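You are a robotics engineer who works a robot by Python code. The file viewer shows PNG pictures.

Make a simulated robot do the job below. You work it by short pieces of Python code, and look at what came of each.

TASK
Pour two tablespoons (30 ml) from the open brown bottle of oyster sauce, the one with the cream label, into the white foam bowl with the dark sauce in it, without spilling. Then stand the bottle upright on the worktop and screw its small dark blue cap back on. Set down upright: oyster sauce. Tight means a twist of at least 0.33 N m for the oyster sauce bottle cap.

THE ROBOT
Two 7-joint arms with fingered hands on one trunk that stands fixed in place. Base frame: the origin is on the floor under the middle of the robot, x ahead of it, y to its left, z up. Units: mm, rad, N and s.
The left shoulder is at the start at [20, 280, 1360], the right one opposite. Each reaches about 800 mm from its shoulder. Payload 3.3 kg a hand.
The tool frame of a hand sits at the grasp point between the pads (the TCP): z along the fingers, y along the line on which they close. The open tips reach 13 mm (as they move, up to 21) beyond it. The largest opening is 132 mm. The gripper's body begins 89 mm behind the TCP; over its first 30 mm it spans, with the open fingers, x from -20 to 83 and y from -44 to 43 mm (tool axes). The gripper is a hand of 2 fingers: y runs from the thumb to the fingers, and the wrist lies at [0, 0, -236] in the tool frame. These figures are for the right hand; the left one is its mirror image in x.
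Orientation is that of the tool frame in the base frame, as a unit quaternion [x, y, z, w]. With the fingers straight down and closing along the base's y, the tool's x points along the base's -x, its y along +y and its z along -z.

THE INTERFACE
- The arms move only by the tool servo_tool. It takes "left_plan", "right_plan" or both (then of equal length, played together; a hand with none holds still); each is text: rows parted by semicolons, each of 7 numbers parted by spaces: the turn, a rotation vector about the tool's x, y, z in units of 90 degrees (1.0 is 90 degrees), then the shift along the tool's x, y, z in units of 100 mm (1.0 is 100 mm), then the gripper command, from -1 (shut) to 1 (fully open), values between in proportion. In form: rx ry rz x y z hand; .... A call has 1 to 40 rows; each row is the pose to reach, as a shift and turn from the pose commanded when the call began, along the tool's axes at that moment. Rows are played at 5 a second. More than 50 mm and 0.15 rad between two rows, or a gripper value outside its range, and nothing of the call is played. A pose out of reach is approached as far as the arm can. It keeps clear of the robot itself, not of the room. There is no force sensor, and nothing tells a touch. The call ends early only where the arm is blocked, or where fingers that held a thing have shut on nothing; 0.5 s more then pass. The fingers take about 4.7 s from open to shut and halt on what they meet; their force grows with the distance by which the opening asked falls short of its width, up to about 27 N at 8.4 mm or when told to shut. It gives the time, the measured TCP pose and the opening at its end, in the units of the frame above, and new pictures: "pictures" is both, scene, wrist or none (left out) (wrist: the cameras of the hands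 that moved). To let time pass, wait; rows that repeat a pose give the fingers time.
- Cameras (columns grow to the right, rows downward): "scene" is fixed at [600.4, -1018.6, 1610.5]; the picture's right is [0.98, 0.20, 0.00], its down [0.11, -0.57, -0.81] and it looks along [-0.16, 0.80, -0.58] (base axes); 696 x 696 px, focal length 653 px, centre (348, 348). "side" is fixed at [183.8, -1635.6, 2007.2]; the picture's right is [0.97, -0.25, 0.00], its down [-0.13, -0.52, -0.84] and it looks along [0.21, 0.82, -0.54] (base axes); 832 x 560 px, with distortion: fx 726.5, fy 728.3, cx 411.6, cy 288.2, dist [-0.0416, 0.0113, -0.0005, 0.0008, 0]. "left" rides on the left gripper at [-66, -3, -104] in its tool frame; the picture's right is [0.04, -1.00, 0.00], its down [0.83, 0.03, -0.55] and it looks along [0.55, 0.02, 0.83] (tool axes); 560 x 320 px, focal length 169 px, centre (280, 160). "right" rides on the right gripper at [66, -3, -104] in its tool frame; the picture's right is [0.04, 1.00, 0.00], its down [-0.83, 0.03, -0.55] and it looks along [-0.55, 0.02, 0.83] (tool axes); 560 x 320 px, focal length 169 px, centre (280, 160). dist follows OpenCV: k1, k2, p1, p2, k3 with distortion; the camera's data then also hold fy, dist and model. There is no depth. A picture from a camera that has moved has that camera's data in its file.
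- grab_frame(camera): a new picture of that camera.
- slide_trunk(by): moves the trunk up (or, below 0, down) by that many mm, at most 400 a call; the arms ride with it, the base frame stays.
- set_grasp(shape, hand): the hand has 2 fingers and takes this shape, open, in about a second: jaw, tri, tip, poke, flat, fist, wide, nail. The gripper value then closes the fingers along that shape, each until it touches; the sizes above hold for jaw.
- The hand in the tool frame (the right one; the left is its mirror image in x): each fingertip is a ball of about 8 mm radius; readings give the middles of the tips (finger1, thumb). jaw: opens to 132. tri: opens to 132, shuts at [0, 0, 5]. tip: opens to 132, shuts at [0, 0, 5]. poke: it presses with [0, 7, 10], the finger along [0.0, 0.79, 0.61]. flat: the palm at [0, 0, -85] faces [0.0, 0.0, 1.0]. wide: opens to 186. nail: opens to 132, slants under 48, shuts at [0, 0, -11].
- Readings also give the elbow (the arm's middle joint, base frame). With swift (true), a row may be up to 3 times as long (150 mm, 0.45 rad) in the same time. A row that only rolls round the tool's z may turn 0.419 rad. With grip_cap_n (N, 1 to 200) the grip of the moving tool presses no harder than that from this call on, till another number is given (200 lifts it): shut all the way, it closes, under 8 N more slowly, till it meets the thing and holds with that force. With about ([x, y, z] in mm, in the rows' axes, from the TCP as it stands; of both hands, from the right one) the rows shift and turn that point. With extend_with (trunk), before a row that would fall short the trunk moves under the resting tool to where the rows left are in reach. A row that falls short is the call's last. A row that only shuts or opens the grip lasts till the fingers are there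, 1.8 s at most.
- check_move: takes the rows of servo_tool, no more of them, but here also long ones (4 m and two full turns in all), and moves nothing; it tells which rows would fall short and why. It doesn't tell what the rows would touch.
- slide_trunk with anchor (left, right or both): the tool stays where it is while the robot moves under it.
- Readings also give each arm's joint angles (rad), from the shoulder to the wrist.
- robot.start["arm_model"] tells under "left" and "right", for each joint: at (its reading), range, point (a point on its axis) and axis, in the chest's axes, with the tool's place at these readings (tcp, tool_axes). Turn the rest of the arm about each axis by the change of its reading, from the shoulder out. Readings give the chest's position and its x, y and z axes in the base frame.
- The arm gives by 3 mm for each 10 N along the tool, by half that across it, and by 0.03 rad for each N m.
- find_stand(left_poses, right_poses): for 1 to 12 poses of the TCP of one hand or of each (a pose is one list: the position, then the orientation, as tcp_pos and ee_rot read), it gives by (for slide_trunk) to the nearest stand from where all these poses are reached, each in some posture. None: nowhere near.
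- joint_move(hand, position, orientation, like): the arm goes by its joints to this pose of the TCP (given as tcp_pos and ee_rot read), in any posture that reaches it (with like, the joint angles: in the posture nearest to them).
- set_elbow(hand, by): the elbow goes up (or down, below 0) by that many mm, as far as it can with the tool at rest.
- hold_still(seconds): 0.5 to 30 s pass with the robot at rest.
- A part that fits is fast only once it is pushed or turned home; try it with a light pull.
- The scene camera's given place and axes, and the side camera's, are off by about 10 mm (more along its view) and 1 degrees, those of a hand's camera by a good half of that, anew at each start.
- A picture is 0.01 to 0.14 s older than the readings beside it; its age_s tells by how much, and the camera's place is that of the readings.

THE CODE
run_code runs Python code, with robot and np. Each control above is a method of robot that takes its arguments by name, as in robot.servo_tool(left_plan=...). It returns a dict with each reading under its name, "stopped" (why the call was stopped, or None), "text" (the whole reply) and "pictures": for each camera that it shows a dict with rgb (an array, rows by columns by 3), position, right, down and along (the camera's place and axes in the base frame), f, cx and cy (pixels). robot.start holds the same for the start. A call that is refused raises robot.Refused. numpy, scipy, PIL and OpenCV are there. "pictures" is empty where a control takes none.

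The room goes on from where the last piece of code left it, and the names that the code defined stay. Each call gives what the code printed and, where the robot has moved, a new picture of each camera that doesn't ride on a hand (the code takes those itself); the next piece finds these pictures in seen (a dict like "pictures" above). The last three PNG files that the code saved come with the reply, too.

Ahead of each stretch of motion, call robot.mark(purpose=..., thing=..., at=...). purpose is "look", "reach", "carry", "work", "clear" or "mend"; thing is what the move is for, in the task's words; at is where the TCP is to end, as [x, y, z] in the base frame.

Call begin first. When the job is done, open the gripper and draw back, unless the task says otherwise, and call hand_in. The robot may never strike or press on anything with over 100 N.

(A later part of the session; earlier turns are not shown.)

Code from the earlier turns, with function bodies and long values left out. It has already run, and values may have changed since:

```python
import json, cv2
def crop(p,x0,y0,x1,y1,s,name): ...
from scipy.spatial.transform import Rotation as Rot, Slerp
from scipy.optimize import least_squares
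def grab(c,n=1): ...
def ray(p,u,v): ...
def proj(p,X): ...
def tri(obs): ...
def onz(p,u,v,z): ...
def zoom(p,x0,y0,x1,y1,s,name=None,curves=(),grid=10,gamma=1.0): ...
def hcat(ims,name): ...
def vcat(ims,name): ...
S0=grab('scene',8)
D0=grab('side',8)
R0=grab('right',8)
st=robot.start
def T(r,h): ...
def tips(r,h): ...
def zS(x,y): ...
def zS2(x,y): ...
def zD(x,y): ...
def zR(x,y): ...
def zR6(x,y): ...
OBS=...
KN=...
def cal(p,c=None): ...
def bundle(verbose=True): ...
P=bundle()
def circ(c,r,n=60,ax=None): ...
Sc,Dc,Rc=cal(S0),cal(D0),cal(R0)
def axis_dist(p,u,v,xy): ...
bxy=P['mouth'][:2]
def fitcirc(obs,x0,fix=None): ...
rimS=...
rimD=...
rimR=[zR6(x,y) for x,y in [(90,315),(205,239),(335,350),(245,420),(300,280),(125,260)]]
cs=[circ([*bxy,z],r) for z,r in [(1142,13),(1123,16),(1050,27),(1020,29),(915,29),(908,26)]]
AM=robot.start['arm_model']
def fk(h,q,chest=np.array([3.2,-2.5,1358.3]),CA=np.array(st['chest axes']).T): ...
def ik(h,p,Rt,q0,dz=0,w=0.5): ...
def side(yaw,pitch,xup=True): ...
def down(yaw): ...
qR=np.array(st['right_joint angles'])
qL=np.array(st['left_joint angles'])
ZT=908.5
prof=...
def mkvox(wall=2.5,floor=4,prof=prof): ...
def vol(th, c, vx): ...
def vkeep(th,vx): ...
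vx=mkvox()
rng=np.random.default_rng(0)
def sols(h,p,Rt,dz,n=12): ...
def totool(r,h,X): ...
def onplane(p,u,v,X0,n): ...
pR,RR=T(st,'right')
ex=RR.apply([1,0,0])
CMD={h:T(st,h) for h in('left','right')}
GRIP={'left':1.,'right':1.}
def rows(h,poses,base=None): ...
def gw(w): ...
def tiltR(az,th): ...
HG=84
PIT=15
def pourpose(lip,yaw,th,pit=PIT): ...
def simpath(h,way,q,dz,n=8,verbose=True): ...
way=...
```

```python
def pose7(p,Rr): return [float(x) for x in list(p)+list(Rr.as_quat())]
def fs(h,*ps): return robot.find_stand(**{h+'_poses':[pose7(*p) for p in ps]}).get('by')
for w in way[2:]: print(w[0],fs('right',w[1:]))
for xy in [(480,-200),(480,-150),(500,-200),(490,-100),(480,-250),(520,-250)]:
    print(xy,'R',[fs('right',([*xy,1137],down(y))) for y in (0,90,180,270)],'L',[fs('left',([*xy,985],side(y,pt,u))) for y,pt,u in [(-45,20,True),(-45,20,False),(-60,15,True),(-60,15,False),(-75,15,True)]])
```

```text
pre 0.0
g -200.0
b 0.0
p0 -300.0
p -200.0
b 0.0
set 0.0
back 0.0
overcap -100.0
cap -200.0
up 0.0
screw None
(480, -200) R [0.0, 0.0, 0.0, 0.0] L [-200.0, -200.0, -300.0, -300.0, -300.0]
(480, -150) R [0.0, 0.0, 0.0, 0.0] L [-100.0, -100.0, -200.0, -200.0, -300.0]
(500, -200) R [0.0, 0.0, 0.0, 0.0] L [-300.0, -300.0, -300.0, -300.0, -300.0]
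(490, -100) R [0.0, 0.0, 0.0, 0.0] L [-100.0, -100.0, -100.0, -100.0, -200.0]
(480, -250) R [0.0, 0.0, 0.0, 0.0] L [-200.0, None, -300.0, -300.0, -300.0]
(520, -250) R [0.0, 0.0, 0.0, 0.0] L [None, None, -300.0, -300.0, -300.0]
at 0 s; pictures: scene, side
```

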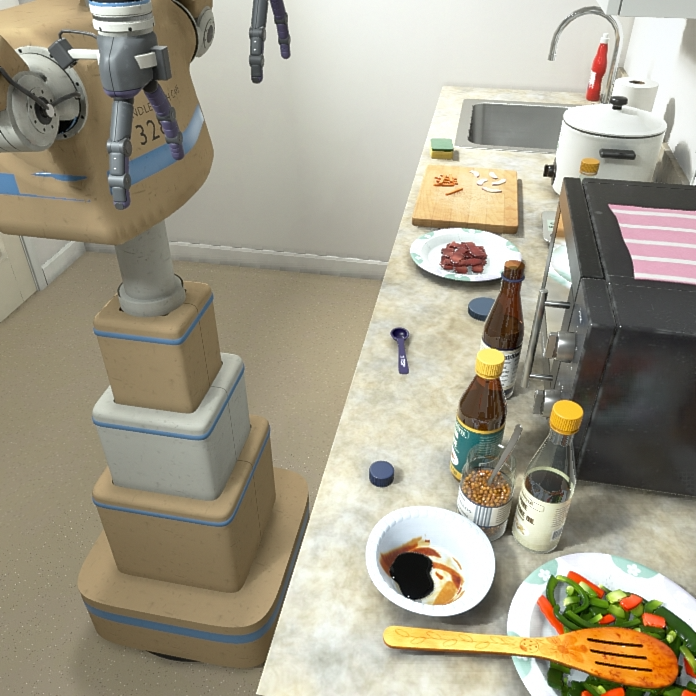

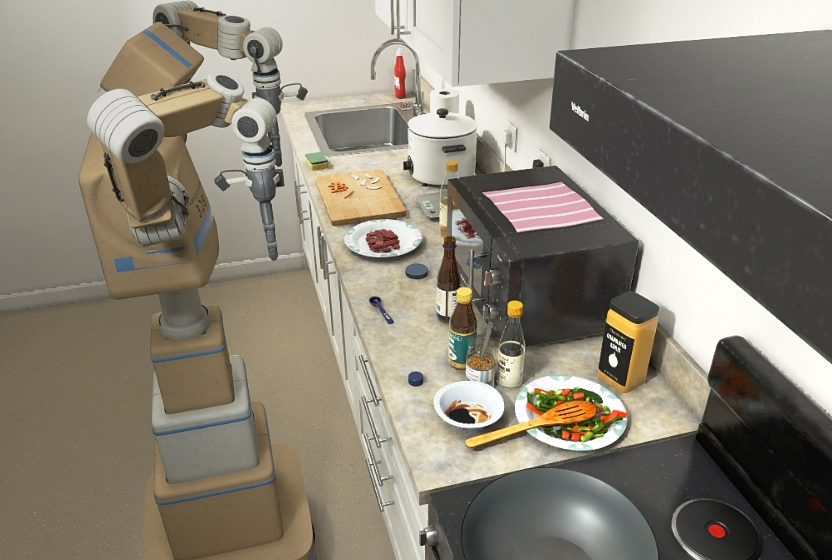

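```python
def ikm(h,p,Rt,q0,dz):
    # posture with the largest joint margins
    rg=np.array(AM[h]['range']);ch=np.array([3.2,-2.5,1358.3+dz]);Rm=Rt.as_matrix();p=np.array(p,float)
    def res(q):
        a,b,_=fk(h,q,ch);m=np.minimum(q-rg[:,0],rg[:,1]-q)
        return np.r_[a-p,200*Rot.from_matrix(b@Rm.T).as_rotvec(),1.5*np.exp(-m/.35)]
    s=least_squares(res,np.clip(q0,rg[:,0]+.03,rg[:,1]-.03),bounds=(rg[:,0]+.02,rg[:,1]-.02),max_nfev=150)
    return s.x,np.linalg.norm(s.fun[:6]),fk(h,s.x,ch)[2]
qs=np.array([2.25,0.01,-2.54,1.02,-1.13,1.05,0.9]);qg=np.array([1.5,.25,-2.2,1.3,0,-1,-2.5]);qh=np.array([1.2,-.2,-1.5,1.3,0,-.7,2.7])
for dz in(-120,-150,-180,-210):
    print('dz',dz)
    for xy in[(485,-190),(500,-200)]:
        q,e,pts=ikm('right',[*xy,1165],down(0),qs,dz);print(' R',xy,q,round(e,1))
        for y,pt,u in[(-45,20,False),(-55,15,False),(-55,15,True)]:
            q0=qh.copy();q0[6]=-.4 if u else 2.7
            q,e,pts=ikm('left',[*xy,990],side(y,pt,u),q0,dz);print('   L',y,pt,u,q,round(e,1),pts[3])
    for nm,p,Rt,q0 in[('g',[678,-153,990],side(0,15),qg),('g2',[678,-153,990],side(0,15,False),qg+[0,0,0,0,0,0,3.1]),('p',*pourpose([595,-518,1010],25,85),qg+[0,0,0,0,0,0,1.5]),('cap',[518,-380,922],down(0),qs)]:
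        q,e,pts=ikm('right',p,Rt,q0,dz);print(' ',nm,q,round(e,1),pts[3])
for xy in[(485,-190),(500,-200)]:
    for y,pt in[(-45,20),(-45,15),(-55,15),(-45,25)]:
        print(xy,y,pt,robot.find_stand(right_poses=[pose7([*xy,1160],down(0))],left_poses=[pose7([*xy,990],side(y,pt))])['by'])
```

```text
dz -120
 R (485, -190) [ 2.29 -0.11 -2.55  0.84 -1.34  1.18  0.73] 6.6
   L -45 20 False [ 0.84 -0.11 -1.29  1.37  0.03 -0.71  2.4 ] 0.0 [ 238.88  221.75 1053.3 ]
   L -55 15 False [ 0.83 -0.04 -1.24  1.33 -0.09 -0.42  2.37] 0.0 [ 240.52  242.2  1049.97]
   L -55 15 True [ 1.02 -0.   -1.53  1.33  0.04 -0.41 -0.48] 0.0 [ 269.54  251.12 1088.2 ]
 R (500, -200) [ 2.27 -0.09 -2.55  0.8  -1.34  1.16  0.7 ] 13.1
   L -45 20 False [ 0.88 -0.15 -1.29  1.26  0.01 -0.65  2.43] 0.0 [ 243.69  208.49 1063.95]
   L -55 15 False [ 0.87 -0.09 -1.24  1.21 -0.09 -0.36  2.4 ] 0.0 [ 246.76  227.72 1061.1 ]
   L -55 15 True [ 1.05 -0.06 -1.54  1.21  0.03 -0.35 -0.45] 0.0 [ 271.74  235.26 1095.92]
  g [ 1.5   0.24 -2.16  1.26 -0.05 -0.96 -2.53] 0.0 [ 307.31 -325.59 1202.69]
  g2 [ 1.07  0.32 -1.5   1.24  0.35 -0.88 -0.34] 0.0 [ 271.32 -345.1  1103.02]
  p [ 0.63  1.14 -1.12  1.33  0.31  0.63 -1.96] 0.0 [ 114.79 -535.01 1130.1 ]
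  cap [ 1.7   0.3  -2.36  0.61 -1.19  0.67  0.4 ] 0.1 [ 304.96 -347.44 1254.05]
dz -150
 R (485, -190) [ 2.36 -0.1  -2.55  0.86 -1.34  1.21  0.73] 15.3
   L -45 20 False [ 0.87 -0.11 -1.23  1.43 -0.05 -0.78  2.42] 0.0 [ 245.46  221.47 1031.41]
   L -55 15 False [ 0.86 -0.04 -1.18  1.4  -0.16 -0.49  2.4 ] 0.0 [ 246.98  243.47 1027.49]
   L -55 15 True [ 1.1   0.01 -1.53  1.4  -0.01 -0.47 -0.4 ] 0.0 [ 280.8   255.93 1077.57]
 R (500, -200) [ 2.33 -0.08 -2.55  0.83 -1.34  1.18  0.7 ] 21.5
   L -45 20 False [ 0.91 -0.15 -1.23  1.32 -0.07 -0.73  2.45] 0.0 [ 250.35  209.38 1042.39]
   L -55 15 False [ 0.91 -0.08 -1.19  1.29 -0.16 -0.44  2.42] 0.0 [ 253.28  230.34 1038.92]
   L -55 15 True [ 1.13 -0.04 -1.53  1.29 -0.02 -0.41 -0.38] 0.0 [ 282.45  240.94 1084.65]
  g [ 1.57  0.26 -2.12  1.33 -0.15 -0.97 -2.49] 0.0 [ 307.84 -333.35 1192.86]
  g2 [ 1.12  0.35 -1.47  1.33  0.27 -0.94 -0.32] 0.0 [ 275.87 -354.45 1086.95]
  p [ 0.67  1.21 -1.11  1.42  0.27  0.59 -1.94] 0.0 [ 108.63 -543.73 1116.95]
  cap [ 1.77  0.3  -2.39  0.65 -1.22  0.71  0.39] 0.1 [ 302.96 -348.28 1244.47]
dz -180
 R (485, -190) [ 2.43 -0.09 -2.55  0.88 -1.34  1.22  0.73] 24.8
   L -45 20 False [ 0.9  -0.12 -1.16  1.48 -0.14 -0.85  2.45] 0.0 [ 251.25  218.57 1010.01]
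   L -55 15 False [ 0.89 -0.04 -1.12  1.45 -0.24 -0.56  2.43] 0.0 [ 253.19  242.13 1005.79]
   L -55 15 True [ 1.18  0.03 -1.52  1.46 -0.08 -0.52 -0.31] 0.0 [ 290.95  259.13 1069.27]
 R (500, -200) [ 2.4  -0.07 -2.55  0.84 -1.34  1.2   0.7 ] 30.9
   L -45 20 False [ 0.94 -0.16 -1.17  1.37 -0.15 -0.79  2.48] 0.0 [ 256.29  207.77 1021.62]
   L -55 15 False [ 0.94 -0.08 -1.14  1.34 -0.23 -0.5   2.45] 0.0 [ 259.46  230.36 1017.7 ]
   L -55 15 True [ 1.2  -0.02 -1.53  1.35 -0.08 -0.46 -0.29] 0.0 [ 291.95  244.82 1075.58]
  g [ 1.63  0.29 -2.06  1.39 -0.26 -0.97 -2.45] 0.0 [ 307.05 -339.72 1181.12]
  g2 [ 1.17  0.38 -1.44  1.39  0.16 -0.99 -0.26] 0.0 [ 280.67 -362.01 1072.94]
  p [ 0.7   1.26 -1.08  1.49  0.22  0.55 -1.91] 0.0 [ 102.88 -550.4  1102.2 ]
  cap [ 1.84  0.29 -2.45  0.65 -1.25  0.78  0.38] 0.1 [ 300.83 -345.   1232.79]
dz -210
 R (485, -190) [ 2.49 -0.08 -2.55  0.9  -1.33  1.24  0.74] 35.2
   L -45 20 False [ 0.93 -0.15 -1.09  1.51 -0.24 -0.91  2.49] 0.0 [256.34 213.06 989.38]
   L -55 15 False [ 0.92 -0.06 -1.05  1.49 -0.33 -0.62  2.47] 0.0 [259.2  238.34 985.08]
   L -55 15 True [ 1.27  0.03 -1.51  1.5  -0.15 -0.55 -0.2 ] 0.0 [ 299.74  260.98 1063.58]
 R (500, -200) [ 2.46 -0.06 -2.55  0.86 -1.34  1.21  0.7 ] 41.0
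   L -45 20 False [ 0.98 -0.18 -1.1   1.41 -0.25 -0.85  2.51] 0.0 [ 261.58  203.8  1001.83]
   L -55 15 False [ 0.97 -0.09 -1.07  1.38 -0.32 -0.56  2.49] 0.0 [265.37 228.05 997.59]
   L -55 15 True [ 1.29 -0.02 -1.52  1.39 -0.15 -0.49 -0.19] 0.0 [ 300.02  247.21 1068.84]
  g [ 1.68  0.31 -2.    1.42 -0.37 -0.96 -2.41] 0.0 [ 305.39 -344.64 1167.7 ]
  g2 [ 1.24  0.4  -1.41  1.44  0.02 -1.04 -0.16] 0.0 [ 285.87 -367.79 1062.13]
  p [ 0.74  1.31 -1.04  1.55  0.15  0.52 -1.89] 0.0 [  97.58 -555.37 1085.46]
  cap [ 1.9   0.26 -2.53  0.65 -1.26  0.88  0.37] 0.1 [ 298.59 -338.43 1219.4 ]
(485, -190) -45 20 -100.0
(485, -190) -45 15 -100.0
(485, -190) -55 15 -100.0
(485, -190) -45 25 -100.0
(500, -200) -45 20 None
(500, -200) -45 15 None
(500, -200) -55 15 None
(500, -200) -45 25 None
at 0 s; pictures: scene, side
```

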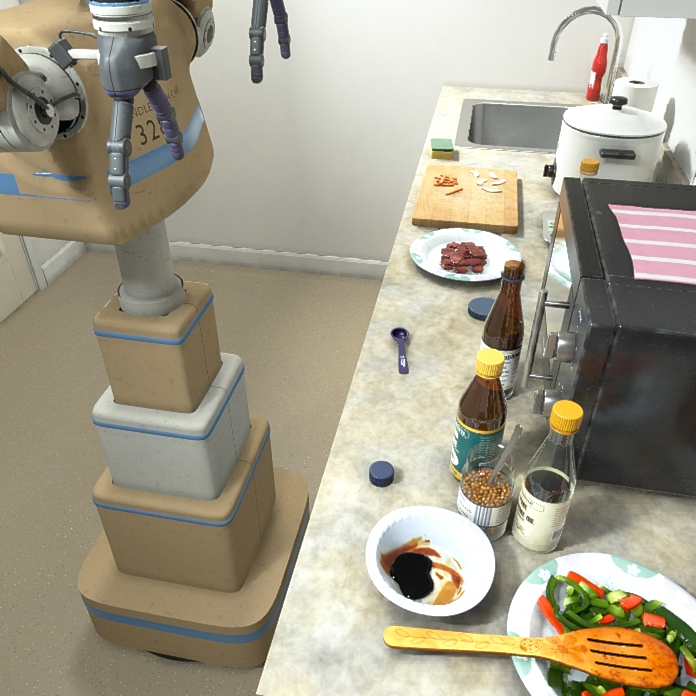

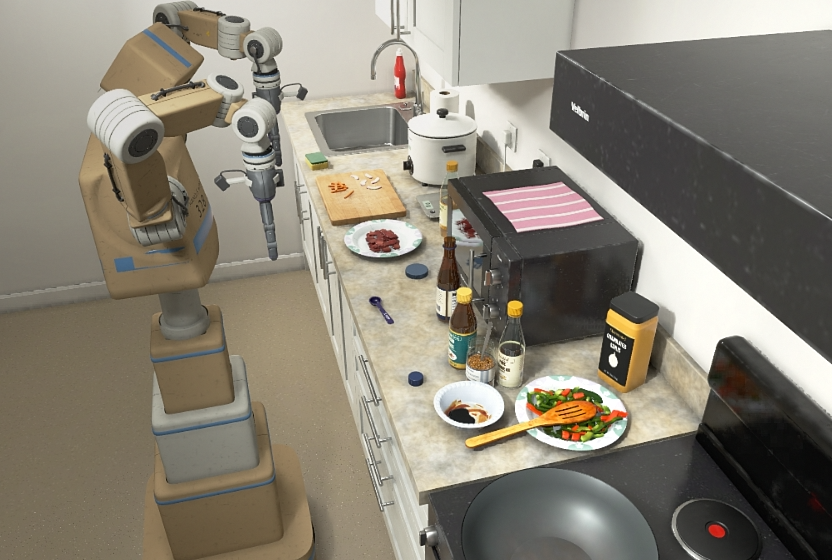

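```python
dz=-150;ch=np.array([3.2,-2.5,1358.3+dz])
for tgt,Rt,q0 in [([470,-230,1110],side(0,30),qg),([520,-165,1060],side(0,20),qg),([440,-300,1150],side(0,45),qg),([500,-200,1080],side(10,20),qg)]:
    q1,e,pts=ikm('right',tgt,Rt,q0,dz);print(tgt,q1,e,pts[3])
    for s in np.linspace(0,1,9):
        a,b,pts=fk('right',qR*(1-s)+q1*s,ch);print('   ',a,b[:,2],pts[3])
q,e,pts=ikm('right',[520,-165,1060],side(0,20),qg,dz)
way=[('s',[520,-165,1060],side(0,20)),('pre',[580,-153,1015],side(0,PIT)),('g',[678,-153,990],side(0,PIT)),('b',[540,-230,1030],side(10,PIT)),('b',[520,-330,1030],tiltR(-65,20)*side(25,PIT)),
     ('p0',*pourpose([595,-518,1040],25,70)),('p',*pourpose([595,-518,1010],25,85)),('b',[520,-330,1030],side(20,PIT)),('set',[493,-190,990],side(20,PIT)),('back',[430,-215,1010],side(20,PIT+5)),('overcap',[500,-370,1000],down(180)),('cap',[518,-380,922],down(180))]
q=simpath('right',way,q,dz)
for hg in (990,1000):
  for y in (-10,0,10):
    print(hg,y,[fs('right',([678,-153,hg],side(y,pt,u))) for pt,u in[(10,True),(15,True),(25,True),(15,False)]])
```

```text
[470, -230, 1110] [ 2.03  0.71 -2.55  2.49  0.55 -1.49 -2.98] 55.54067752671026 [ 237.86 -458.58 1290.61]
    [ 230.13 -335.65 1170.4 ] [ 0. -0. -1.] [  22.34 -438.96 1455.02]
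    [ 290.61 -371.15 1152.51] [ 0.32  0.19 -0.93] [ -17.09 -496.41 1402.85]
    [ 351.23 -374.98 1139.01] [ 0.58  0.35 -0.73] [ -28.63 -539.78 1335.25]
    [ 407.79 -348.78 1136.63] [ 0.76  0.44 -0.48] [  -8.73 -565.48 1268.05]
    [ 451.37 -301.33 1142.06] [ 0.84  0.47 -0.26] [  37.7  -572.37 1216.93]
    [ 475.73 -245.06 1143.69] [ 0.88  0.45 -0.15] [  99.16 -561.75 1192.88]
    [ 481.21 -198.08 1130.62] [ 0.91  0.39 -0.15] [ 161.28 -536.75 1199.88]
    [ 475.92 -185.69 1104.11] [ 0.94  0.27 -0.22] [ 210.77 -501.2  1235.04]
    [ 470.22 -230.5  1087.61] [ 0.96  0.02 -0.27] [ 237.86 -458.58 1290.61]
[520, -165, 1060] [ 0.74  0.3  -0.57  2.15 -1.18 -1.61 -2.89] 0.09920616544466804 [ 227.76 -352.12 1015.45]
    [ 230.13 -335.65 1170.4 ] [ 0. -0. -1.] [  22.34 -438.96 1455.02]
    [ 295.19 -375.22 1154.65] [ 0.29  0.12 -0.95] [  13.8  -501.99 1400.06]
    [ 352.89 -408.28 1131.2 ] [ 0.51  0.17 -0.84] [  17.49 -546.72 1330.24]
    [ 403.69 -425.51 1098.52] [ 0.66  0.17 -0.73] [  34.99 -569.28 1253.15]
    [ 448.43 -418.62 1061.69] [ 0.76  0.14 -0.63] [  65.45 -567.72 1177.09]
    [ 486.3  -384.02 1030.44] [ 0.82  0.09 -0.56] [ 105.65 -542.15 1109.93]
    [ 514.19 -324.37 1015.39] [ 0.87  0.06 -0.5 ] [ 150.42 -494.75 1058.19]
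    [ 527.25 -247.65 1024.31] [ 0.9   0.02 -0.43] [ 193.36 -429.56 1026.16]
    [ 520.03 -164.99 1059.96] [ 0.94  0.   -0.34] [ 227.76 -352.12 1015.45]
[440, -300, 1150] [ 2.62  0.84 -2.09  2.31 -1.21 -0.09 -1.73] 0.017200027547165302 [ 140.27 -480.34 1386.08]
    [ 230.13 -335.65 1170.4 ] [ 0. -0. -1.] [  22.34 -438.96 1455.02]
    [ 244.72 -384.63 1169.06] [ 0.22  0.16 -0.96] [ -33.14 -492.25 1403.66]
    [ 263.53 -404.97 1147.8 ] [ 0.38  0.3  -0.88] [ -53.12 -533.9  1335.27]
    [ 294.49 -391.13 1121.94] [ 0.45  0.42 -0.79] [ -34.44 -560.97 1271.22]
    [ 331.03 -350.39 1105.06] [ 0.47  0.5  -0.73] [  14.   -572.06 1231.23]
    [ 362.84 -300.74 1099.46] [ 0.45  0.52 -0.72] [  74.34 -567.43 1227.07]
    [ 388.04 -264.75 1101.13] [ 0.48  0.44 -0.76] [ 125.77 -548.77 1259.25]
    [ 413.22 -261.59 1112.81] [ 0.56  0.26 -0.78] [ 150.91 -518.74 1317.8 ]
    [ 440.01 -300.   1150.  ] [ 0.71  0.   -0.71] [ 140.27 -480.34 1386.08]
[500, -200, 1080] [ 1.92  0.72 -1.95  2.35 -0.95 -1.11 -1.93] 0.019403689699822476 [ 246.25 -452.65 1279.85]
    [ 230.13 -335.65 1170.4 ] [ 0. -0. -1.] [  22.34 -438.96 1455.02]
    [ 269.92 -392.37 1154.92] [ 0.26  0.11 -0.96] [ -15.31 -494.83 1404.93]
    [ 307.1  -425.64 1122.05] [ 0.44  0.18 -0.88] [ -26.7  -537.51 1340.52]
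    [ 349.6  -424.31 1081.74] [ 0.56  0.22 -0.8 ] [  -8.4  -563.8  1275.83]
    [ 395.52 -389.25 1048.45] [ 0.64  0.26 -0.73] [  35.82 -572.15 1224.94]
    [ 436.6  -332.6  1031.24] [ 0.69  0.27 -0.67] [  96.17 -562.83 1198.39]
    [ 466.59 -272.46 1031.24] [ 0.75  0.25 -0.61] [ 159.55 -537.72 1200.8 ]
    [ 486.2  -225.38 1046.84] [ 0.83  0.21 -0.51] [ 212.93 -499.82 1230.31]
    [ 500.01 -200.   1080.  ] [ 0.93  0.16 -0.34] [ 246.25 -452.65 1279.85]
pre [ 580 -153 1015] [ 1.64  0.39 -2.    1.84 -0.62 -1.31 -2.14] err 0.0 elbow [ 300.18 -366.18 1216.85] wrist [ 351.76 -152.9  1076.22]
g [ 678 -153  990] [ 1.66  0.19 -2.27  1.33 -0.25 -0.95 -2.25] err 0.0 elbow [ 311.1 -314.3 1215.3] wrist [ 449.76 -152.9  1051.22]
b [ 540 -230 1030] [ 1.89  0.74 -2.55  2.14  0.5  -1.05 -2.98] err 4.6 elbow [ 243.17 -464.09 1257.15] wrist [ 317.7  -267.84 1097.  ]
b [ 520 -330 1030] [ 1.87  1.31 -2.44  1.93  0.34 -0.05 -2.9 ] err 5.9 elbow [ 115.14 -557.21 1215.05] wrist [ 321.96 -445.35 1087.58]
p0 [ 539.93 -381.62 1000.38] [ 1.29  1.21 -2.05  1.38  0.66  0.47 -1.92] err 0.0 elbow [ 139.35 -543.39 1160.92] wrist [ 357.37 -530.18 1021.4 ]
p [ 537.71 -376.86 1009.74] [ 1.14  1.21 -1.86  1.37  0.67  0.52 -1.69] err 0.0 elbow [ 134.46 -542.7  1147.3 ] wrist [ 356.62 -528.57 1015.16]
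b [ 520 -330 1030] [ 2.1   1.22 -2.55  2.08  0.13 -0.42 -2.98] err 29.0 elbow [ 132.   -548.36 1246.33] wrist [ 319.7  -398.37 1123.28]
set [ 493 -190  990] [ 1.86  0.72 -2.55  2.22  0.44 -0.97 -2.98] err 29.5 elbow [ 247.92 -459.56 1251.71] wrist [ 294.38 -256.31 1087.49]
back [ 430 -215 1010] [ 0.33  0.61 -0.1   2.49 -1.31 -0.95 -2.98] err 29.2 elbow [ 124.16 -444.49  990.2 ] wrist [ 236.41 -286.73 1112.05]
overcap [ 500 -370 1000] [ 1.96  0.35 -2.28  0.8  -1.43  0.65 -2.78] err 0.0 elbow [ 287.46 -361.01 1297.88] wrist [ 500.02 -369.89 1236.3 ]
cap [ 518 -380  922] [ 1.81  0.31 -2.47  0.73 -1.13  0.75 -2.65] err 0.0 elbow [ 300.55 -352.89 1253.37] wrist [ 518.07 -379.9  1158.31]
990 -10 [-300.0, -300.0, -300.0, -300.0]
990 0 [-300.0, -200.0, -300.0, -200.0]
990 10 [-200.0, -200.0, -200.0, -200.0]
1000 -10 [-300.0, -300.0, -300.0, -300.0]
1000 0 [-200.0, -200.0, -300.0, -200.0]
1000 10 [-200.0, -200.0, -200.0, -200.0]
at 0 s; pictures: scene, side
```

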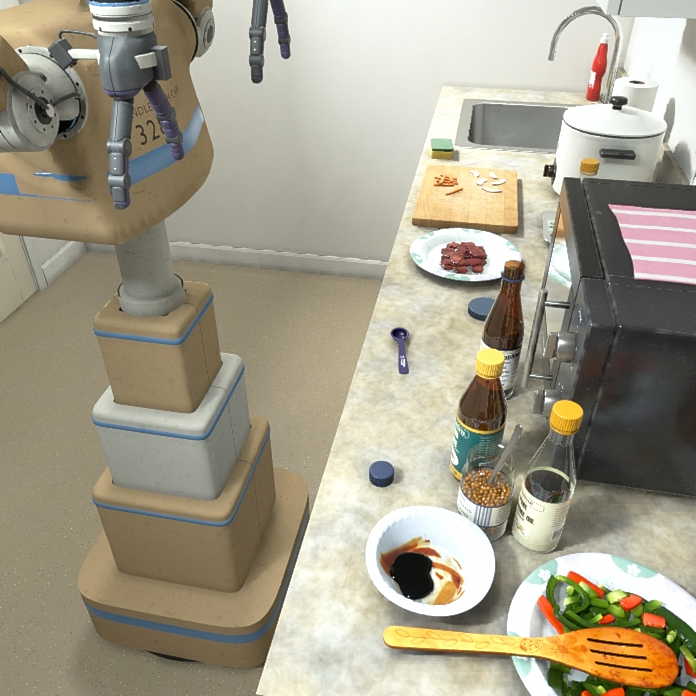

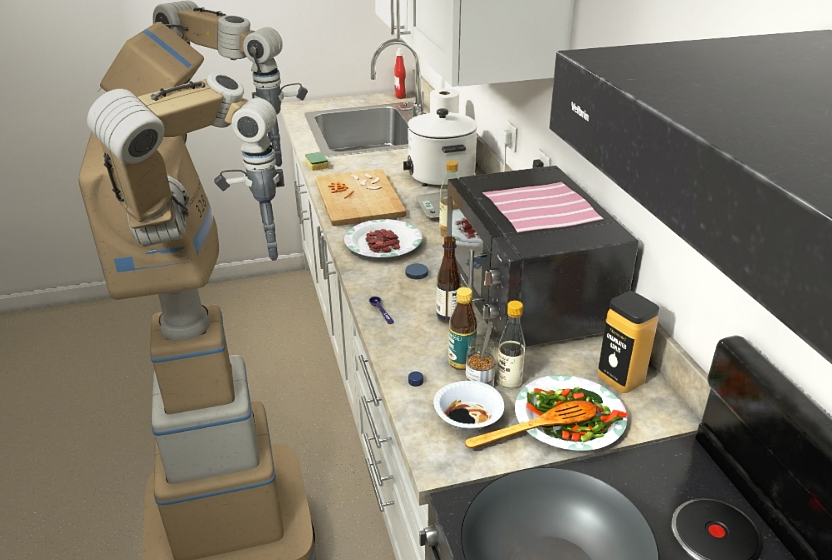

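```python
PIT=18
def sd(y,p=None): return side(y,PIT if p is None else p,False)
def pourpose(lip,yaw,th):
    Tt=tiltR(yaw-90,th);a=np.radians(yaw-90)
    off=np.array([13*np.cos(a),13*np.sin(a),233.5-HG])
    Rt=Tt*sd(yaw)
    return np.array(lip)-Tt.apply(off)+Rt.apply([0,0,8]),Rt
def chk(h,ws,up=0):
    r=robot.check_move(**{h+'_plan':rows(h,[(np.array(w[0])+[0,0,up],w[1],GRIP[h]) for w in ws])});print(r['text']);return r
for up in(130,170,200):
    print(up)
    chk('right',[([400,-300,1080],sd(5,50)),([560,-160,1030],sd(3)),([678,-153,990],sd(3))],up)
for dz in (-170,):
    ch=np.array([3.2,-2.5,1358.3+dz])
    q1,e,pts=ikm('right',[540,-160,1040],sd(3),qg+[0,0,.7,0,0,0,2.5],dz);print(q1,e)
    for s in np.linspace(0,1,9):
        a,b,pts=fk('right',qR*(1-s)+q1*s,ch);print('   ',a,b[:,2],pts[3])
    way=[('s',[540,-160,1040],sd(3)),('g',[678,-153,990],sd(3)),('b',[560,-210,1030],sd(12)),('b',[520,-330,1030],tiltR(-65,20)*sd(25)),
     ('p0',*pourpose([595,-518,1040],25,70)),('p',*pourpose([595,-518,1000],25,85)),('b',[520,-330,1030],sd(30)),('set',[491,-184,990],sd(45)),('back',[445,-230,1010],sd(45)),('m',[450,-310,1000],sd(30,55)*Rot.from_euler('z',-70,degrees=True)),('overcap',[505,-375,975],down(180)),('cap',[518,-380,922],down(180))]
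    q=simpath('right',way,q1,dz)
```

```text
130
right hand would fall short: row 2, 3 (row 2: joint 1, 2 at its end (1 is at the shoulder); short by 98.0 mm and 0.262 rad; another posture of the arm reaches the last pose; with extend_with the robot looks for a place from which the rows are in reach)
right fingertips at the last pose, as now bent (base frame): [[678.0, -78.0, 1120.0], [686.0, -226.0, 1121.0]]
170
right hand would fall short: row 2, 3 (row 2: joint 1, 2 at its end (1 is at the shoulder); short by 83.0 mm and 0.209 rad; another posture of the arm reaches the last pose; with extend_with the robot looks for a place from which the rows are in reach)
right fingertips at the last pose, as now bent (base frame): [[678.0, -78.0, 1160.0], [686.0, -225.0, 1161.0]]
200
right hand would fall short: row 2, 3 (row 2: joint 1, 2, 5 at its end (1 is at the shoulder); short by 76.0 mm and 0.192 rad; another posture of the arm reaches the last pose; with extend_with the robot looks for a place from which the rows are in reach)
right fingertips at the last pose, as now bent (base frame): [[678.0, -78.0, 1190.0], [686.0, -225.0, 1191.0]]
[ 1.08  0.61 -1.19  2.12 -0.44 -1.42  0.11] 0.0036993118755050615
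    [ 230.13 -335.65 1150.4 ] [ 0. -0. -1.] [  22.34 -438.96 1435.02]
    [ 296.72 -370.24 1138.8 ] [ 0.29  0.15 -0.94] [   4.87 -495.78 1386.55]
    [ 359.29 -396.45 1124.63] [ 0.54  0.23 -0.81] [   2.36 -538.66 1325.42]
    [ 417.23 -407.88 1105.53] [ 0.71  0.26 -0.65] [  17.18 -564.51 1258.93]
    [ 469.43 -398.06 1082.52] [ 0.83  0.24 -0.51] [  48.8  -571.55 1194.96]
    [ 512.81 -363.44 1059.87] [ 0.89  0.2  -0.41] [  93.9  -559.47 1140.78]
    [ 542.19 -306.04 1043.08] [ 0.92  0.15 -0.36] [ 146.89 -529.44 1101.87]
    [ 552.17 -234.09 1036.12] [ 0.94  0.1  -0.34] [ 200.88 -483.93 1081.18]
    [ 540. -160. 1040.] [ 0.95  0.05 -0.31] [ 248.81 -426.44 1078.82]
g [ 678 -153  990] [ 1.32  0.42 -1.59  1.4  -0.08 -0.93  0.07] err 0.0 elbow [ 289.11 -372.04 1117.86] wrist [ 453.55 -164.81 1062.96]
b [ 560 -210 1030] [ 1.32  0.91 -1.54  2.08 -0.17 -0.97  0.07] err 0.0 elbow [ 215.3  -492.98 1139.28] wrist [ 340.16 -256.77 1102.96]
b [ 520 -330 1030] [ 1.23  1.41 -1.49  1.95 -0.07 -0.03  0.22] err 0.0 elbow [  92.06 -563.15 1165.91] wrist [ 326.86 -447.64 1098.54]
p0 [ 539.66 -381.33 1000.24] [ 0.96  1.27 -1.4   1.42  0.24  0.6   1.03] err 0.0 elbow [ 116.39 -549.79 1127.14] wrist [ 364.93 -538.45 1025.14]
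p [ 537.43 -376.55  999.71] [ 0.84  1.22 -1.31  1.37  0.33  0.65  1.28] err 0.0 elbow [ 118.18 -544.7  1110.31] wrist [ 364.43 -537.39 1006.  ]
b [ 520 -330 1030] [ 1.17  1.41 -1.4   1.98 -0.12 -0.07 -0.13] err 0.0 elbow [  91.73 -563.07 1164.  ] wrist [ 325.38 -442.42 1102.96]
set [ 491 -184  990] [ 1.09  1.15 -1.43  2.04 -0.1  -0.15 -0.28] err 0.0 elbow [ 151.66 -534.04 1125.3 ] wrist [ 332.11 -342.96 1062.96]
back [ 445 -230 1010] [ 1.06  1.39 -1.4   2.2  -0.08 -0.06 -0.26] err 0.0 elbow [  91.43 -562.13 1154.46] wrist [ 286.11 -388.96 1082.96]
m [ 450 -310 1000] [ 1.64  1.16 -1.36  2.05 -1.23 -0.08 -0.85] err 0.0 elbow [ 161.77 -536.22 1204.  ] wrist [ 332.68 -377.81 1193.59]
overcap [ 505 -375  975] [ 1.97  0.33 -2.42  0.81 -1.32  0.75 -2.73] err 0.0 elbow [ 288.12 -356.95 1279.47] wrist [ 505.05 -374.9  1211.3 ]
cap [ 518 -380  922] [ 1.87  0.31 -2.52  0.77 -1.11  0.8  -2.62] err 0.0 elbow [ 297.85 -352.27 1248.74] wrist [ 518.07 -379.9  1158.31]
at 0 s; pictures: scene, side
```

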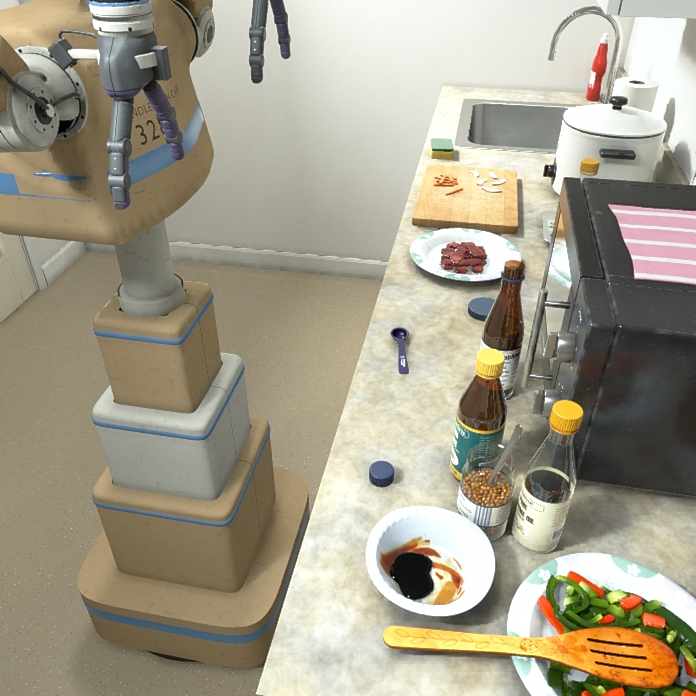

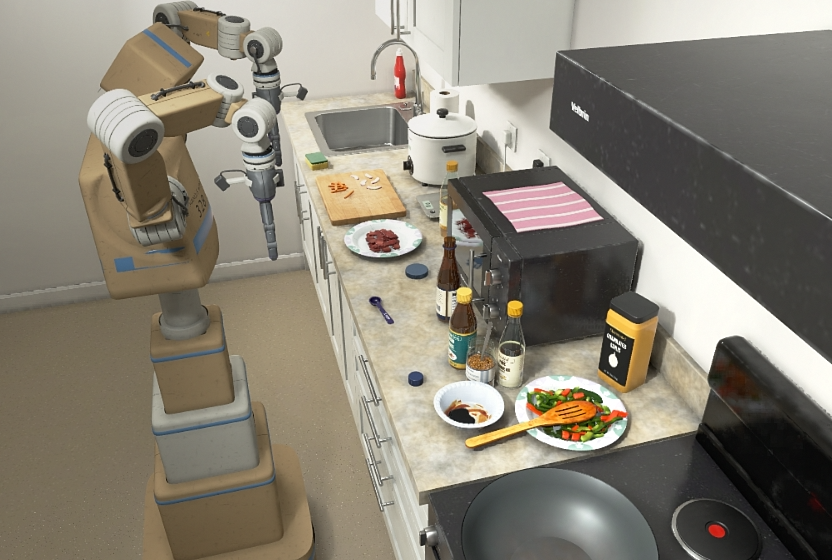

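```python
LAST=st
def sync(r,hs=('left','right')):
    global LAST;LAST=r
    for h in hs: CMD[h]=T(r,h)
def shot(c):
    p=grab(c);p['cam']=c;return p
robot.mark(purpose='reach',thing='oyster sauce bottle',at=[535,-160,1035])
r=robot.slide_trunk(by=-160);print(r['text']);sync(r)
if not r['stopped'] and abs(r['chest position'][0]-3)<15:
    r=robot.joint_move(hand='right',position=[535,-160,1035],orientation=[float(x) for x in sd(3).as_quat()],like=[float(x) for x in q1]);print(r['text']);sync(r)
R1=shot('right');S1=shot('scene');D1=shot('side');r1=r
def bottle_curves(base,Rb=None,hs=(5,55,100,126,164,190,233.5)):
    Rb=Rb or Rot.identity()
    return [circ(np.array(base)+Rb.apply([0,0,h]),np.interp(h,prof[:,0],prof[:,1]),ax=Rb) for h in hs]
zoom(cal(R1),0,0,560,320,3,'a.png',bottle_curves([*bxy,ZT]),grid=20)
```

```text
t: 2.5
left_tcp_pos: [284.0, -10.6, 1210.3]
left_ee_rot: [0.0, 1.0, 0.001, -0.001]
left_width: 132.0
left_shape: jaw
left_fingertips: [[0.4, 74.1, 5.5], [0.1, -74.6, 5.0]]
left_joint angles: [2.927, -0.227, -2.218, 1.415, -0.326, 1.393, -0.951]
left_elbow: [111.0, 195.3, 1466.1]
right_tcp_pos: [233.1, -336.6, 1161.0]
right_ee_rot: [0.0, 1.0, 0.002, -0.001]
right_width: 131.9
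right_shape: jaw
right_fingertips: [[0.4, 73.5, 5.4], [0.3, -74.2, 4.8]]
right_joint angles: [0.168, 2.56, 0.463, 2.238, -1.086, 1.073, 1.141]
right_elbow: [14.3, -432.1, 1450.7]
trunk travel left (down, up): [-481.0, 280.0]
chest position: [8.1, -1.6, 1199.9]
chest axes: [[0.9997, 0.0, -0.0261], [0.0, 1.0, 0.0015], [0.0261, -0.0015, 0.9997]]
t: 5.9
left_tcp_pos: [284.1, -12.3, 1209.8]
left_ee_rot: [0.0, 1.0, 0.001, -0.001]
left_width: 132.0
left_shape: jaw
left_fingertips: [[0.4, 74.1, 5.5], [0.1, -74.6, 5.0]]
left_joint angles: [2.929, -0.229, -2.213, 1.419, -0.328, 1.391, -0.948]
left_elbow: [107.6, 190.7, 1466.2]
right_tcp_pos: [536.1, -161.2, 1033.7]
right_ee_rot: [-0.021, 0.81, 0.017, 0.586]
right_width: 132.0
right_shape: jaw
right_fingertips: [[0.4, 73.5, 5.4], [0.3, -74.2, 4.8]]
right_joint angles: [1.21, 0.644, -1.377, 2.145, -0.421, -1.438, 0.25]
right_elbow: [259.4, -432.9, 1110.4]
trunk travel left (down, up): [-481.0, 280.0]
chest position: [9.2, -1.9, 1199.0]
chest axes: [[0.9996, 0.0001, -0.0274], [0.0, 1.0, 0.0013], [0.0274, -0.0013, 0.9996]]
at 6 s; pictures: scene, side, a.png
```

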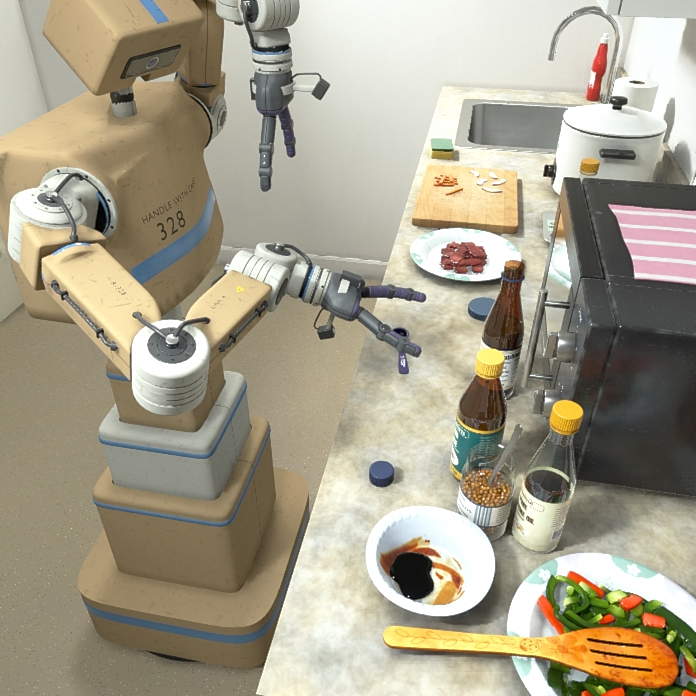

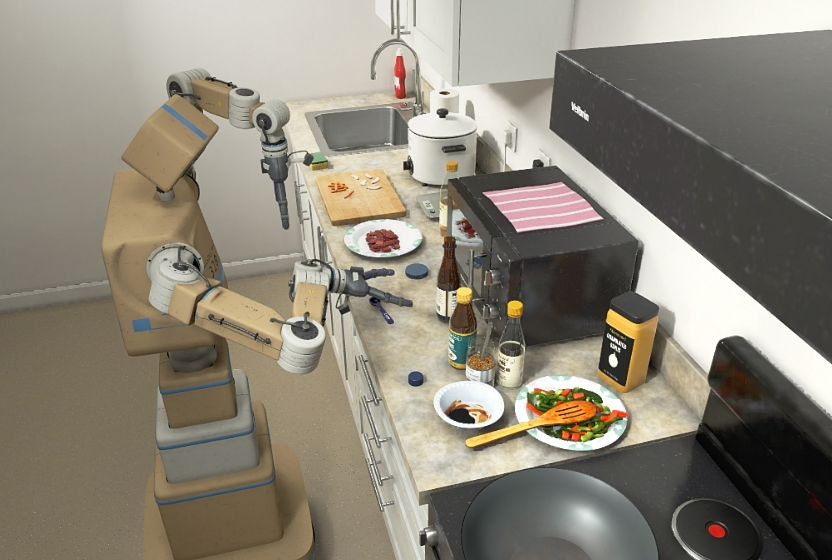

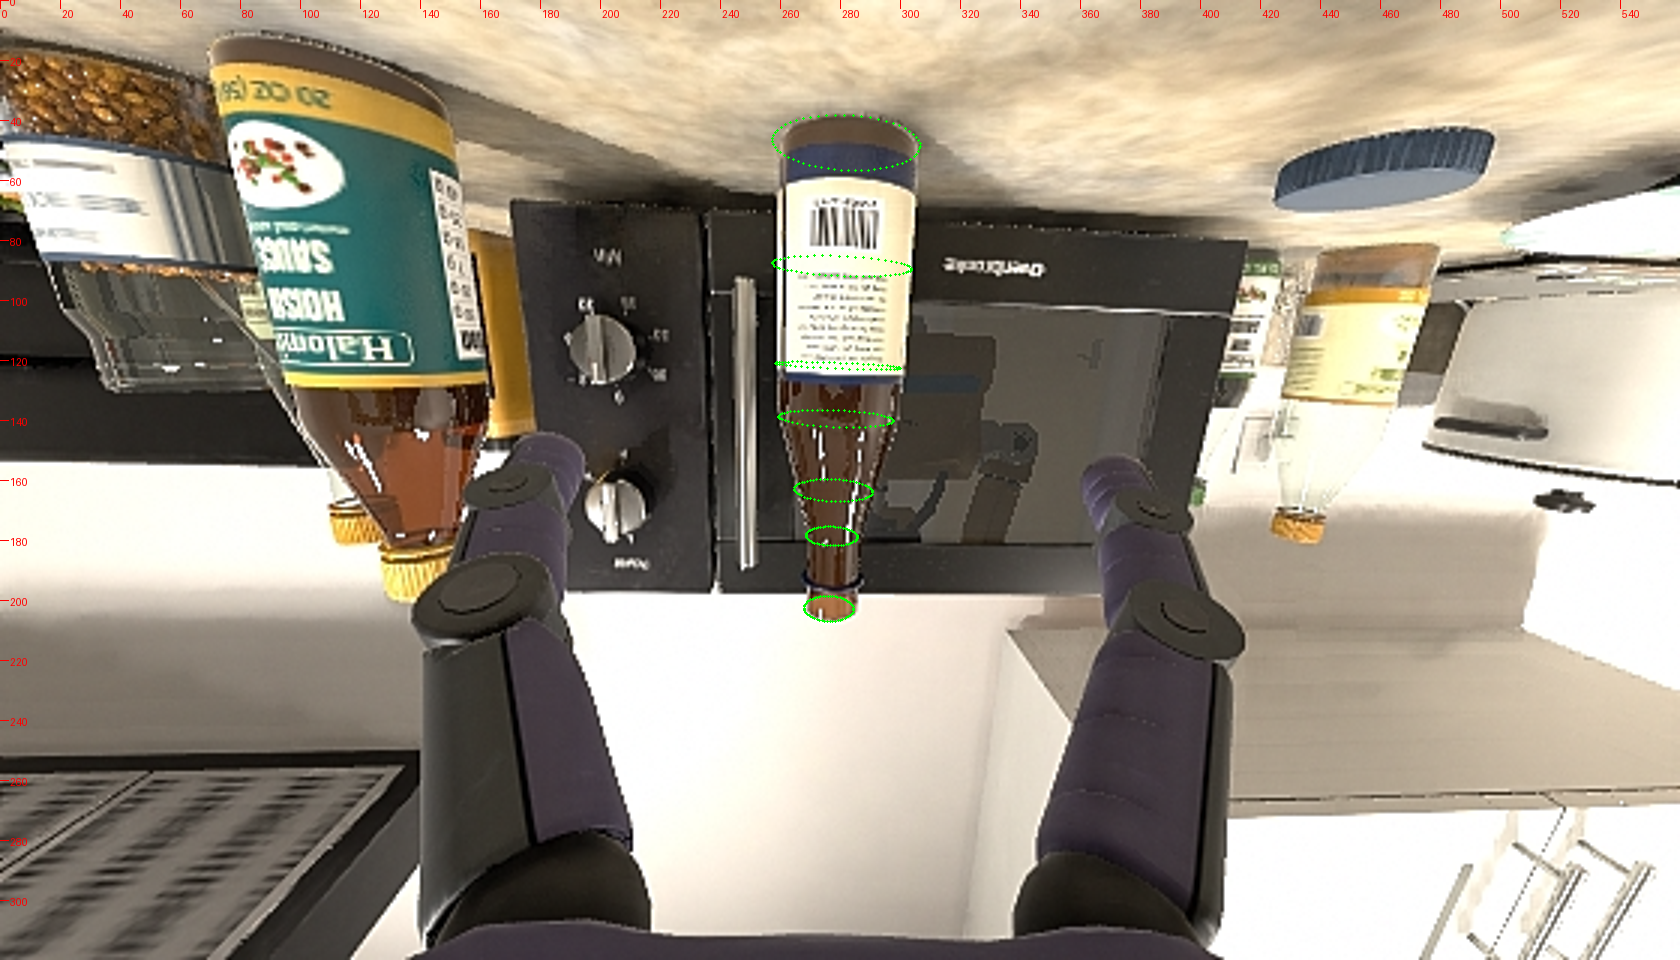

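```python
tp1=np.vstack([tips(r1,'left'),tips(r1,'right')])
print(proj(cal(S1),tp1),proj(cal(D1),tp1))
hcat([zoom(cal(S1),385,280,435,365,10,None,[tp1]),zoom(cal(D1),370,260,420,315,12,None,[tp1])],'a.png')
zoom(cal(R1),225,30,325,215,7,'b.png',gamma=.6)
chk('right',[([678,-153,990],sd(3)),([560,-210,1030],sd(12)),([520,-330,1030],tiltR(-65,20)*sd(25)),pourpose([595,-518,1040],25,70),pourpose([595,-518,1000],25,88),([520,-330,1030],sd(30)),([491,-184,990],sd(45)),([445,-230,1010],sd(45)),([450,-310,1000],sd(30,55)*Rot.from_euler('z',-70,degrees=True)),([505,-375,975],down(180)),([518,-380,922],down(180))]);
```

```text
[[290.87 152.92]
 [265.8  185.84]
 [421.79 297.33]
 [416.3  350.23]] [[278.82 199.21]
 [286.05 225.71]
 [391.81 272.16]
 [409.58 302.78]]
every row is in reach
right fingertips at the last pose, as now bent (base frame): [[517.0, -453.0, 919.0], [517.0, -305.0, 919.0]]
at 6 s; pictures: scene, side, a.png, b.png
```

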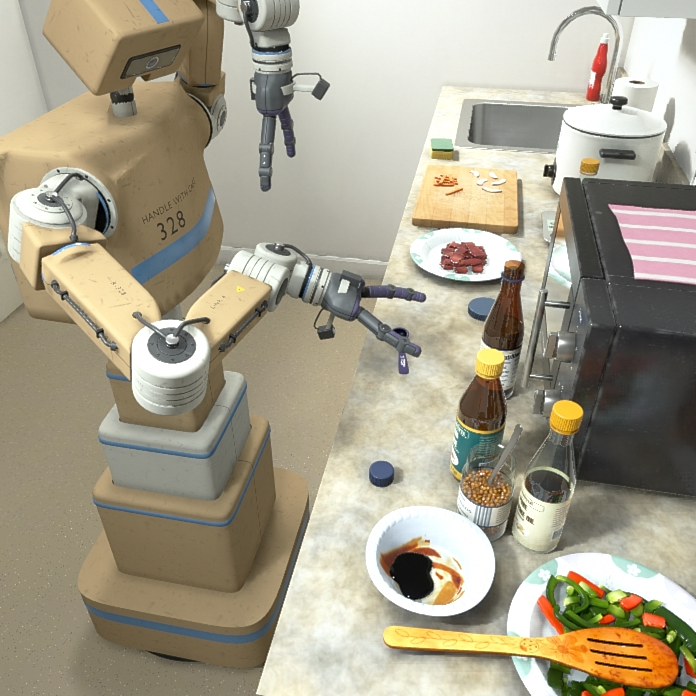

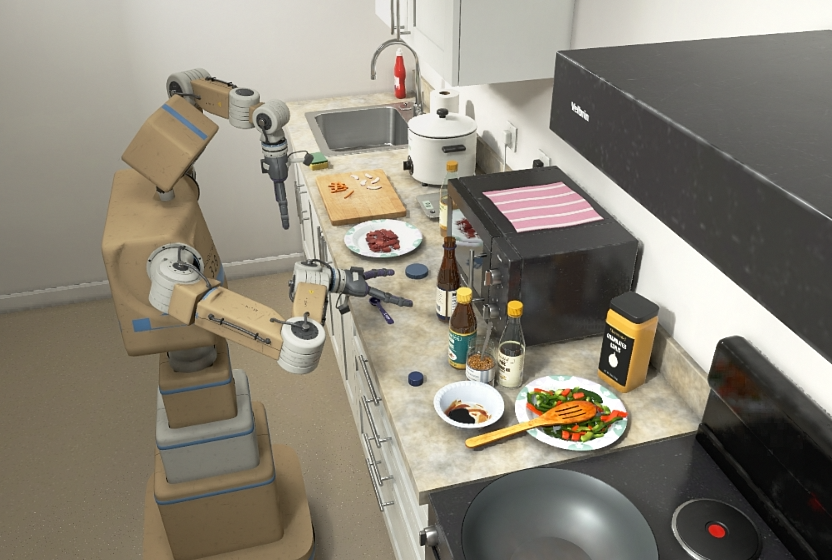

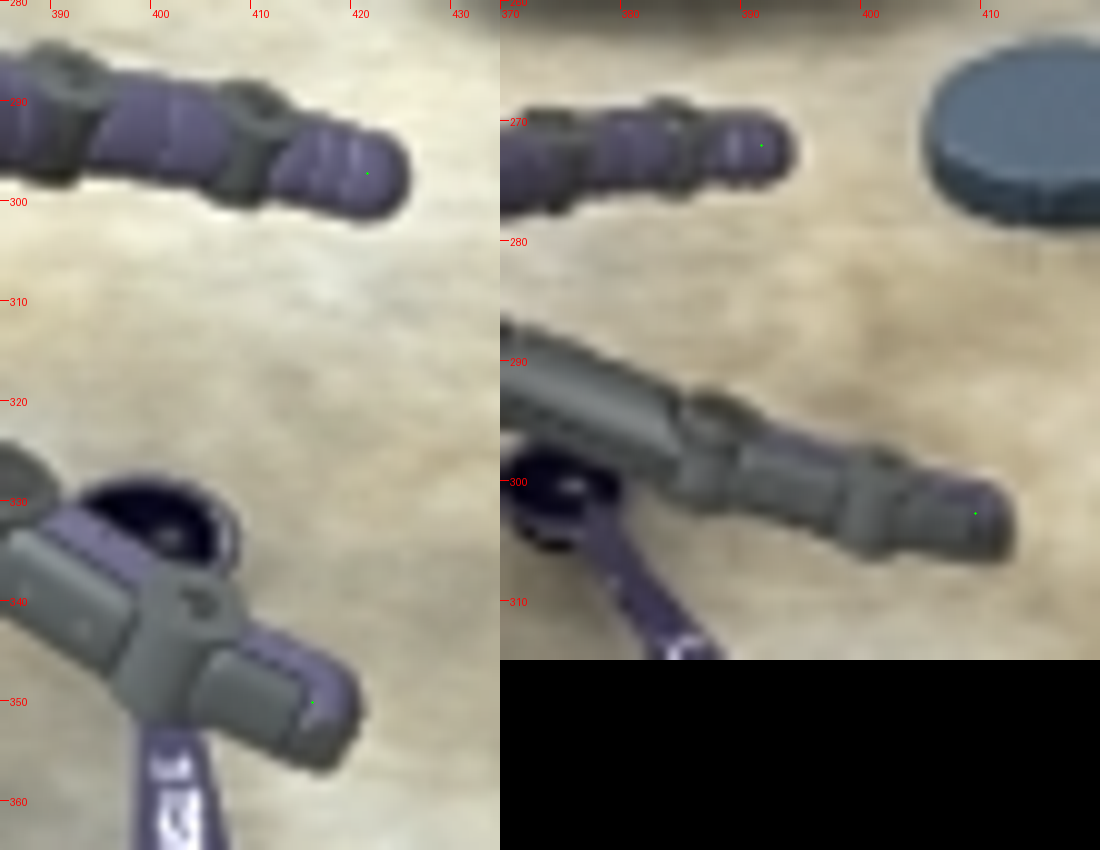

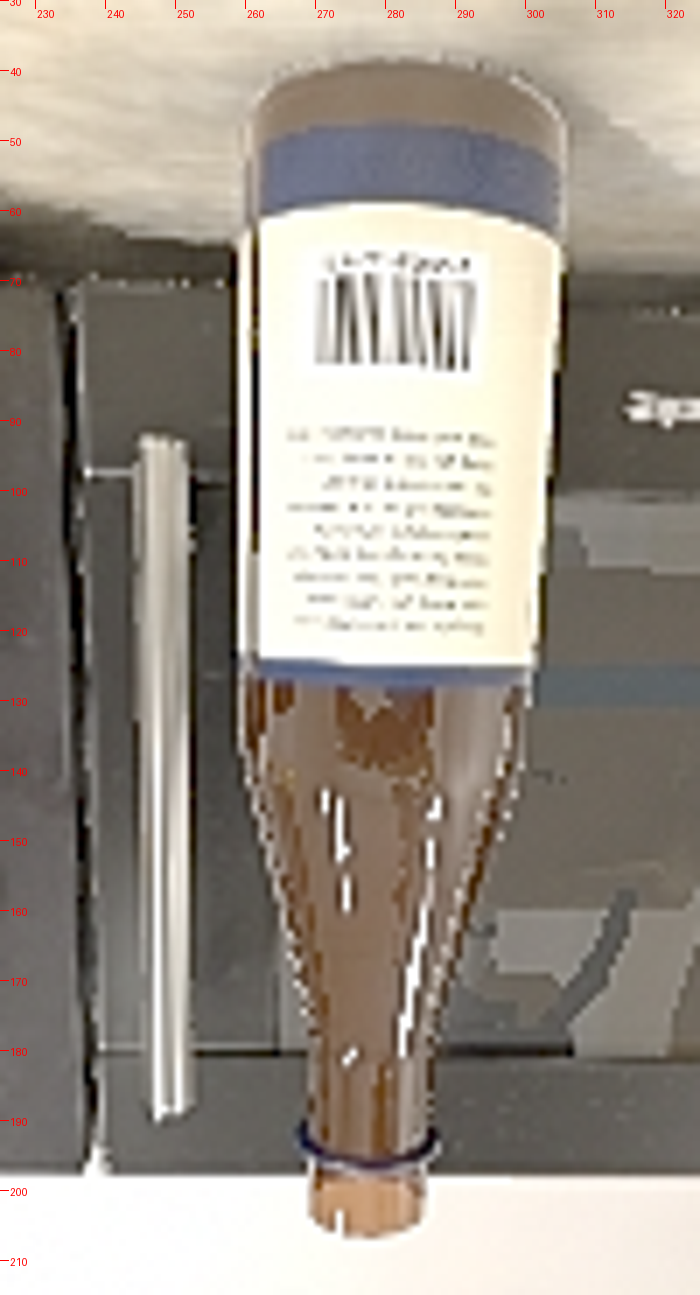

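```python
KN+=[(S1,tp1[2],421.5,297.6),(S1,tp1[3],416.2,350.8),(D1,tp1[2],391.5,272.4),(D1,tp1[3],409.6,303.2)]
OBS['mouth'].append((R1,277.4,202.6));OBS['htop'].append((R1,249.7,189.2));OBS['vincap'].append((R1,1298/3,537/3));OBS['lid'].append((R1,1380/3,186/3))
P=bundle();bxy=P['mouth'][:2]
Sc,Dc,Rc=cal(S0),cal(D0),cal(R0)
for a,b in [((248,115),(568,130)),((238,240),(563,250)),((238,450),(550,460)),((238,650),(532,660)),((240,740),(526,750)),((246,790),(515,800)),((262,860),(492,870)),((286,950),(462,960)),((307,1030),(435,1035)),((308,1110),(432,1110)),((309,1205),(426,1205))]:
    A=np.array(axis_dist(cal(R1),225+a[0]/7,30+a[1]/7,bxy));B=np.array(axis_dist(cal(R1),225+b[0]/7,30+b[1]/7,bxy))
    print('h %.1f r %.1f off %.1f'%((A[1]+B[1])/2-ZT,abs(A[0]-B[0])/2,(A[0]+B[0])/2))
print(fitcirc([(Sc,rimS),(Dc,rimD),(Rc,rimR)],[590,-520,955,75]))
```

```text
scene [-1.1   0.52 14.51] [-0.69  0.    0.09]
side [-2.48 -4.43 -2.42] [-0.62  0.31  0.95]
right [ 0.48 -4.49 -5.18] [ 0.09  0.1  -0.26]
left [-0. -0.  0.] [ 0. -0. -0.]
captop [ 519.04 -378.9   925.64] [1.15 1.91 2.16] [0.27 0.39 0.2 ]
mouth [ 670.23 -151.25 1141.74] [0.89 1.13 1.05] [0.31 0.32 0.44 0.11]
fishcap [ 643.84 -343.57 1115.83] [1.08 1.74 1.58] [0.06 0.13 0.03]
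oilcap [ 727.63 -437.93 1125.2 ] [1.32 1.76 1.83] [0.13 0.31 0.04]
vincap [ 813.89  276.85 1148.82] [1.59 3.07 1.34] [0.12 0.31 0.22 0.35]
htop [ 709.8  -203.07 1134.9 ] [1.03 1.91 1.44] [0.17 0.21 0.71 1.07]
spoonend [ 520.46 -139.9   911.47] [1.18 2.69 2.27] [0.2  0.49 0.14]
towel1 [ 812.89 -231.54 1181.21] [1.35 2.29 1.72] [0.12 0.24 0.25]
towel2 [ 805.91   -4.79 1183.45] [2.59 9.46 4.29] [0.04 0.08]
towel3 [1043.86 -223.65 1179.68] [2.75 2.95 2.5 ] [0.1  0.13]
knob [ 924.    727.31 1144.99] [3.4  8.69 2.95] [0.06 0.24 0.1 ]
carrot [554.65 605.32 929.96] [2.13 8.84 4.12] [0.   0.04 0.03]
board1 [465.64 434.56 926.39] [1.69 6.95 3.68] [0.16 0.32 0.11]
board2 [714.74 442.39 924.78] [2.31 6.78 3.61] [0.26 0.5  0.11]
woodend [ 558.44 -622.38  929.51] [1.44 1.54 2.52] [0.37 2.04 0.14]
slot [ 805.17 -596.59  934.47] [1.92 1.95 3.15] [0.28 1.75 0.35]
sink [ 529.72 1531.25  909.38] [ 4.01 29.66  9.34] [0.38 0.64]
lid [646.95  80.28 921.74] [1.74 2.63 1.48] [0.63 0.76 0.44]
[[ 0.45  0.62 -0.82 -0.22  0.56 -0.05 -0.09  0.33  0.08 -0.2   0.44  0.03]
 [-0.23  0.23  0.02 -0.06  0.23 -0.55 -0.6   0.23 -0.01 -0.17 -0.02 -0.14]]
h 4.4 r 30.3 off -0.8
h 25.2 r 31.4 off -1.2
h 63.0 r 31.5 off -0.8
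h 102.3 r 31.0 off -1.0
h 121.1 r 30.8 off -0.6
h 131.9 r 29.3 off -0.7
h 147.7 r 25.5 off -0.8
h 168.8 r 20.0 off -0.6
h 187.7 r 14.8 off -0.6
h 207.1 r 14.6 off -0.1
h 232.0 r 14.1 off 0.3
(array([ 598.44, -524.7 ,  949.38,   75.62]), np.float64(0.9263716007364248))
at 6 s; pictures: none, as the robot has not moved
```

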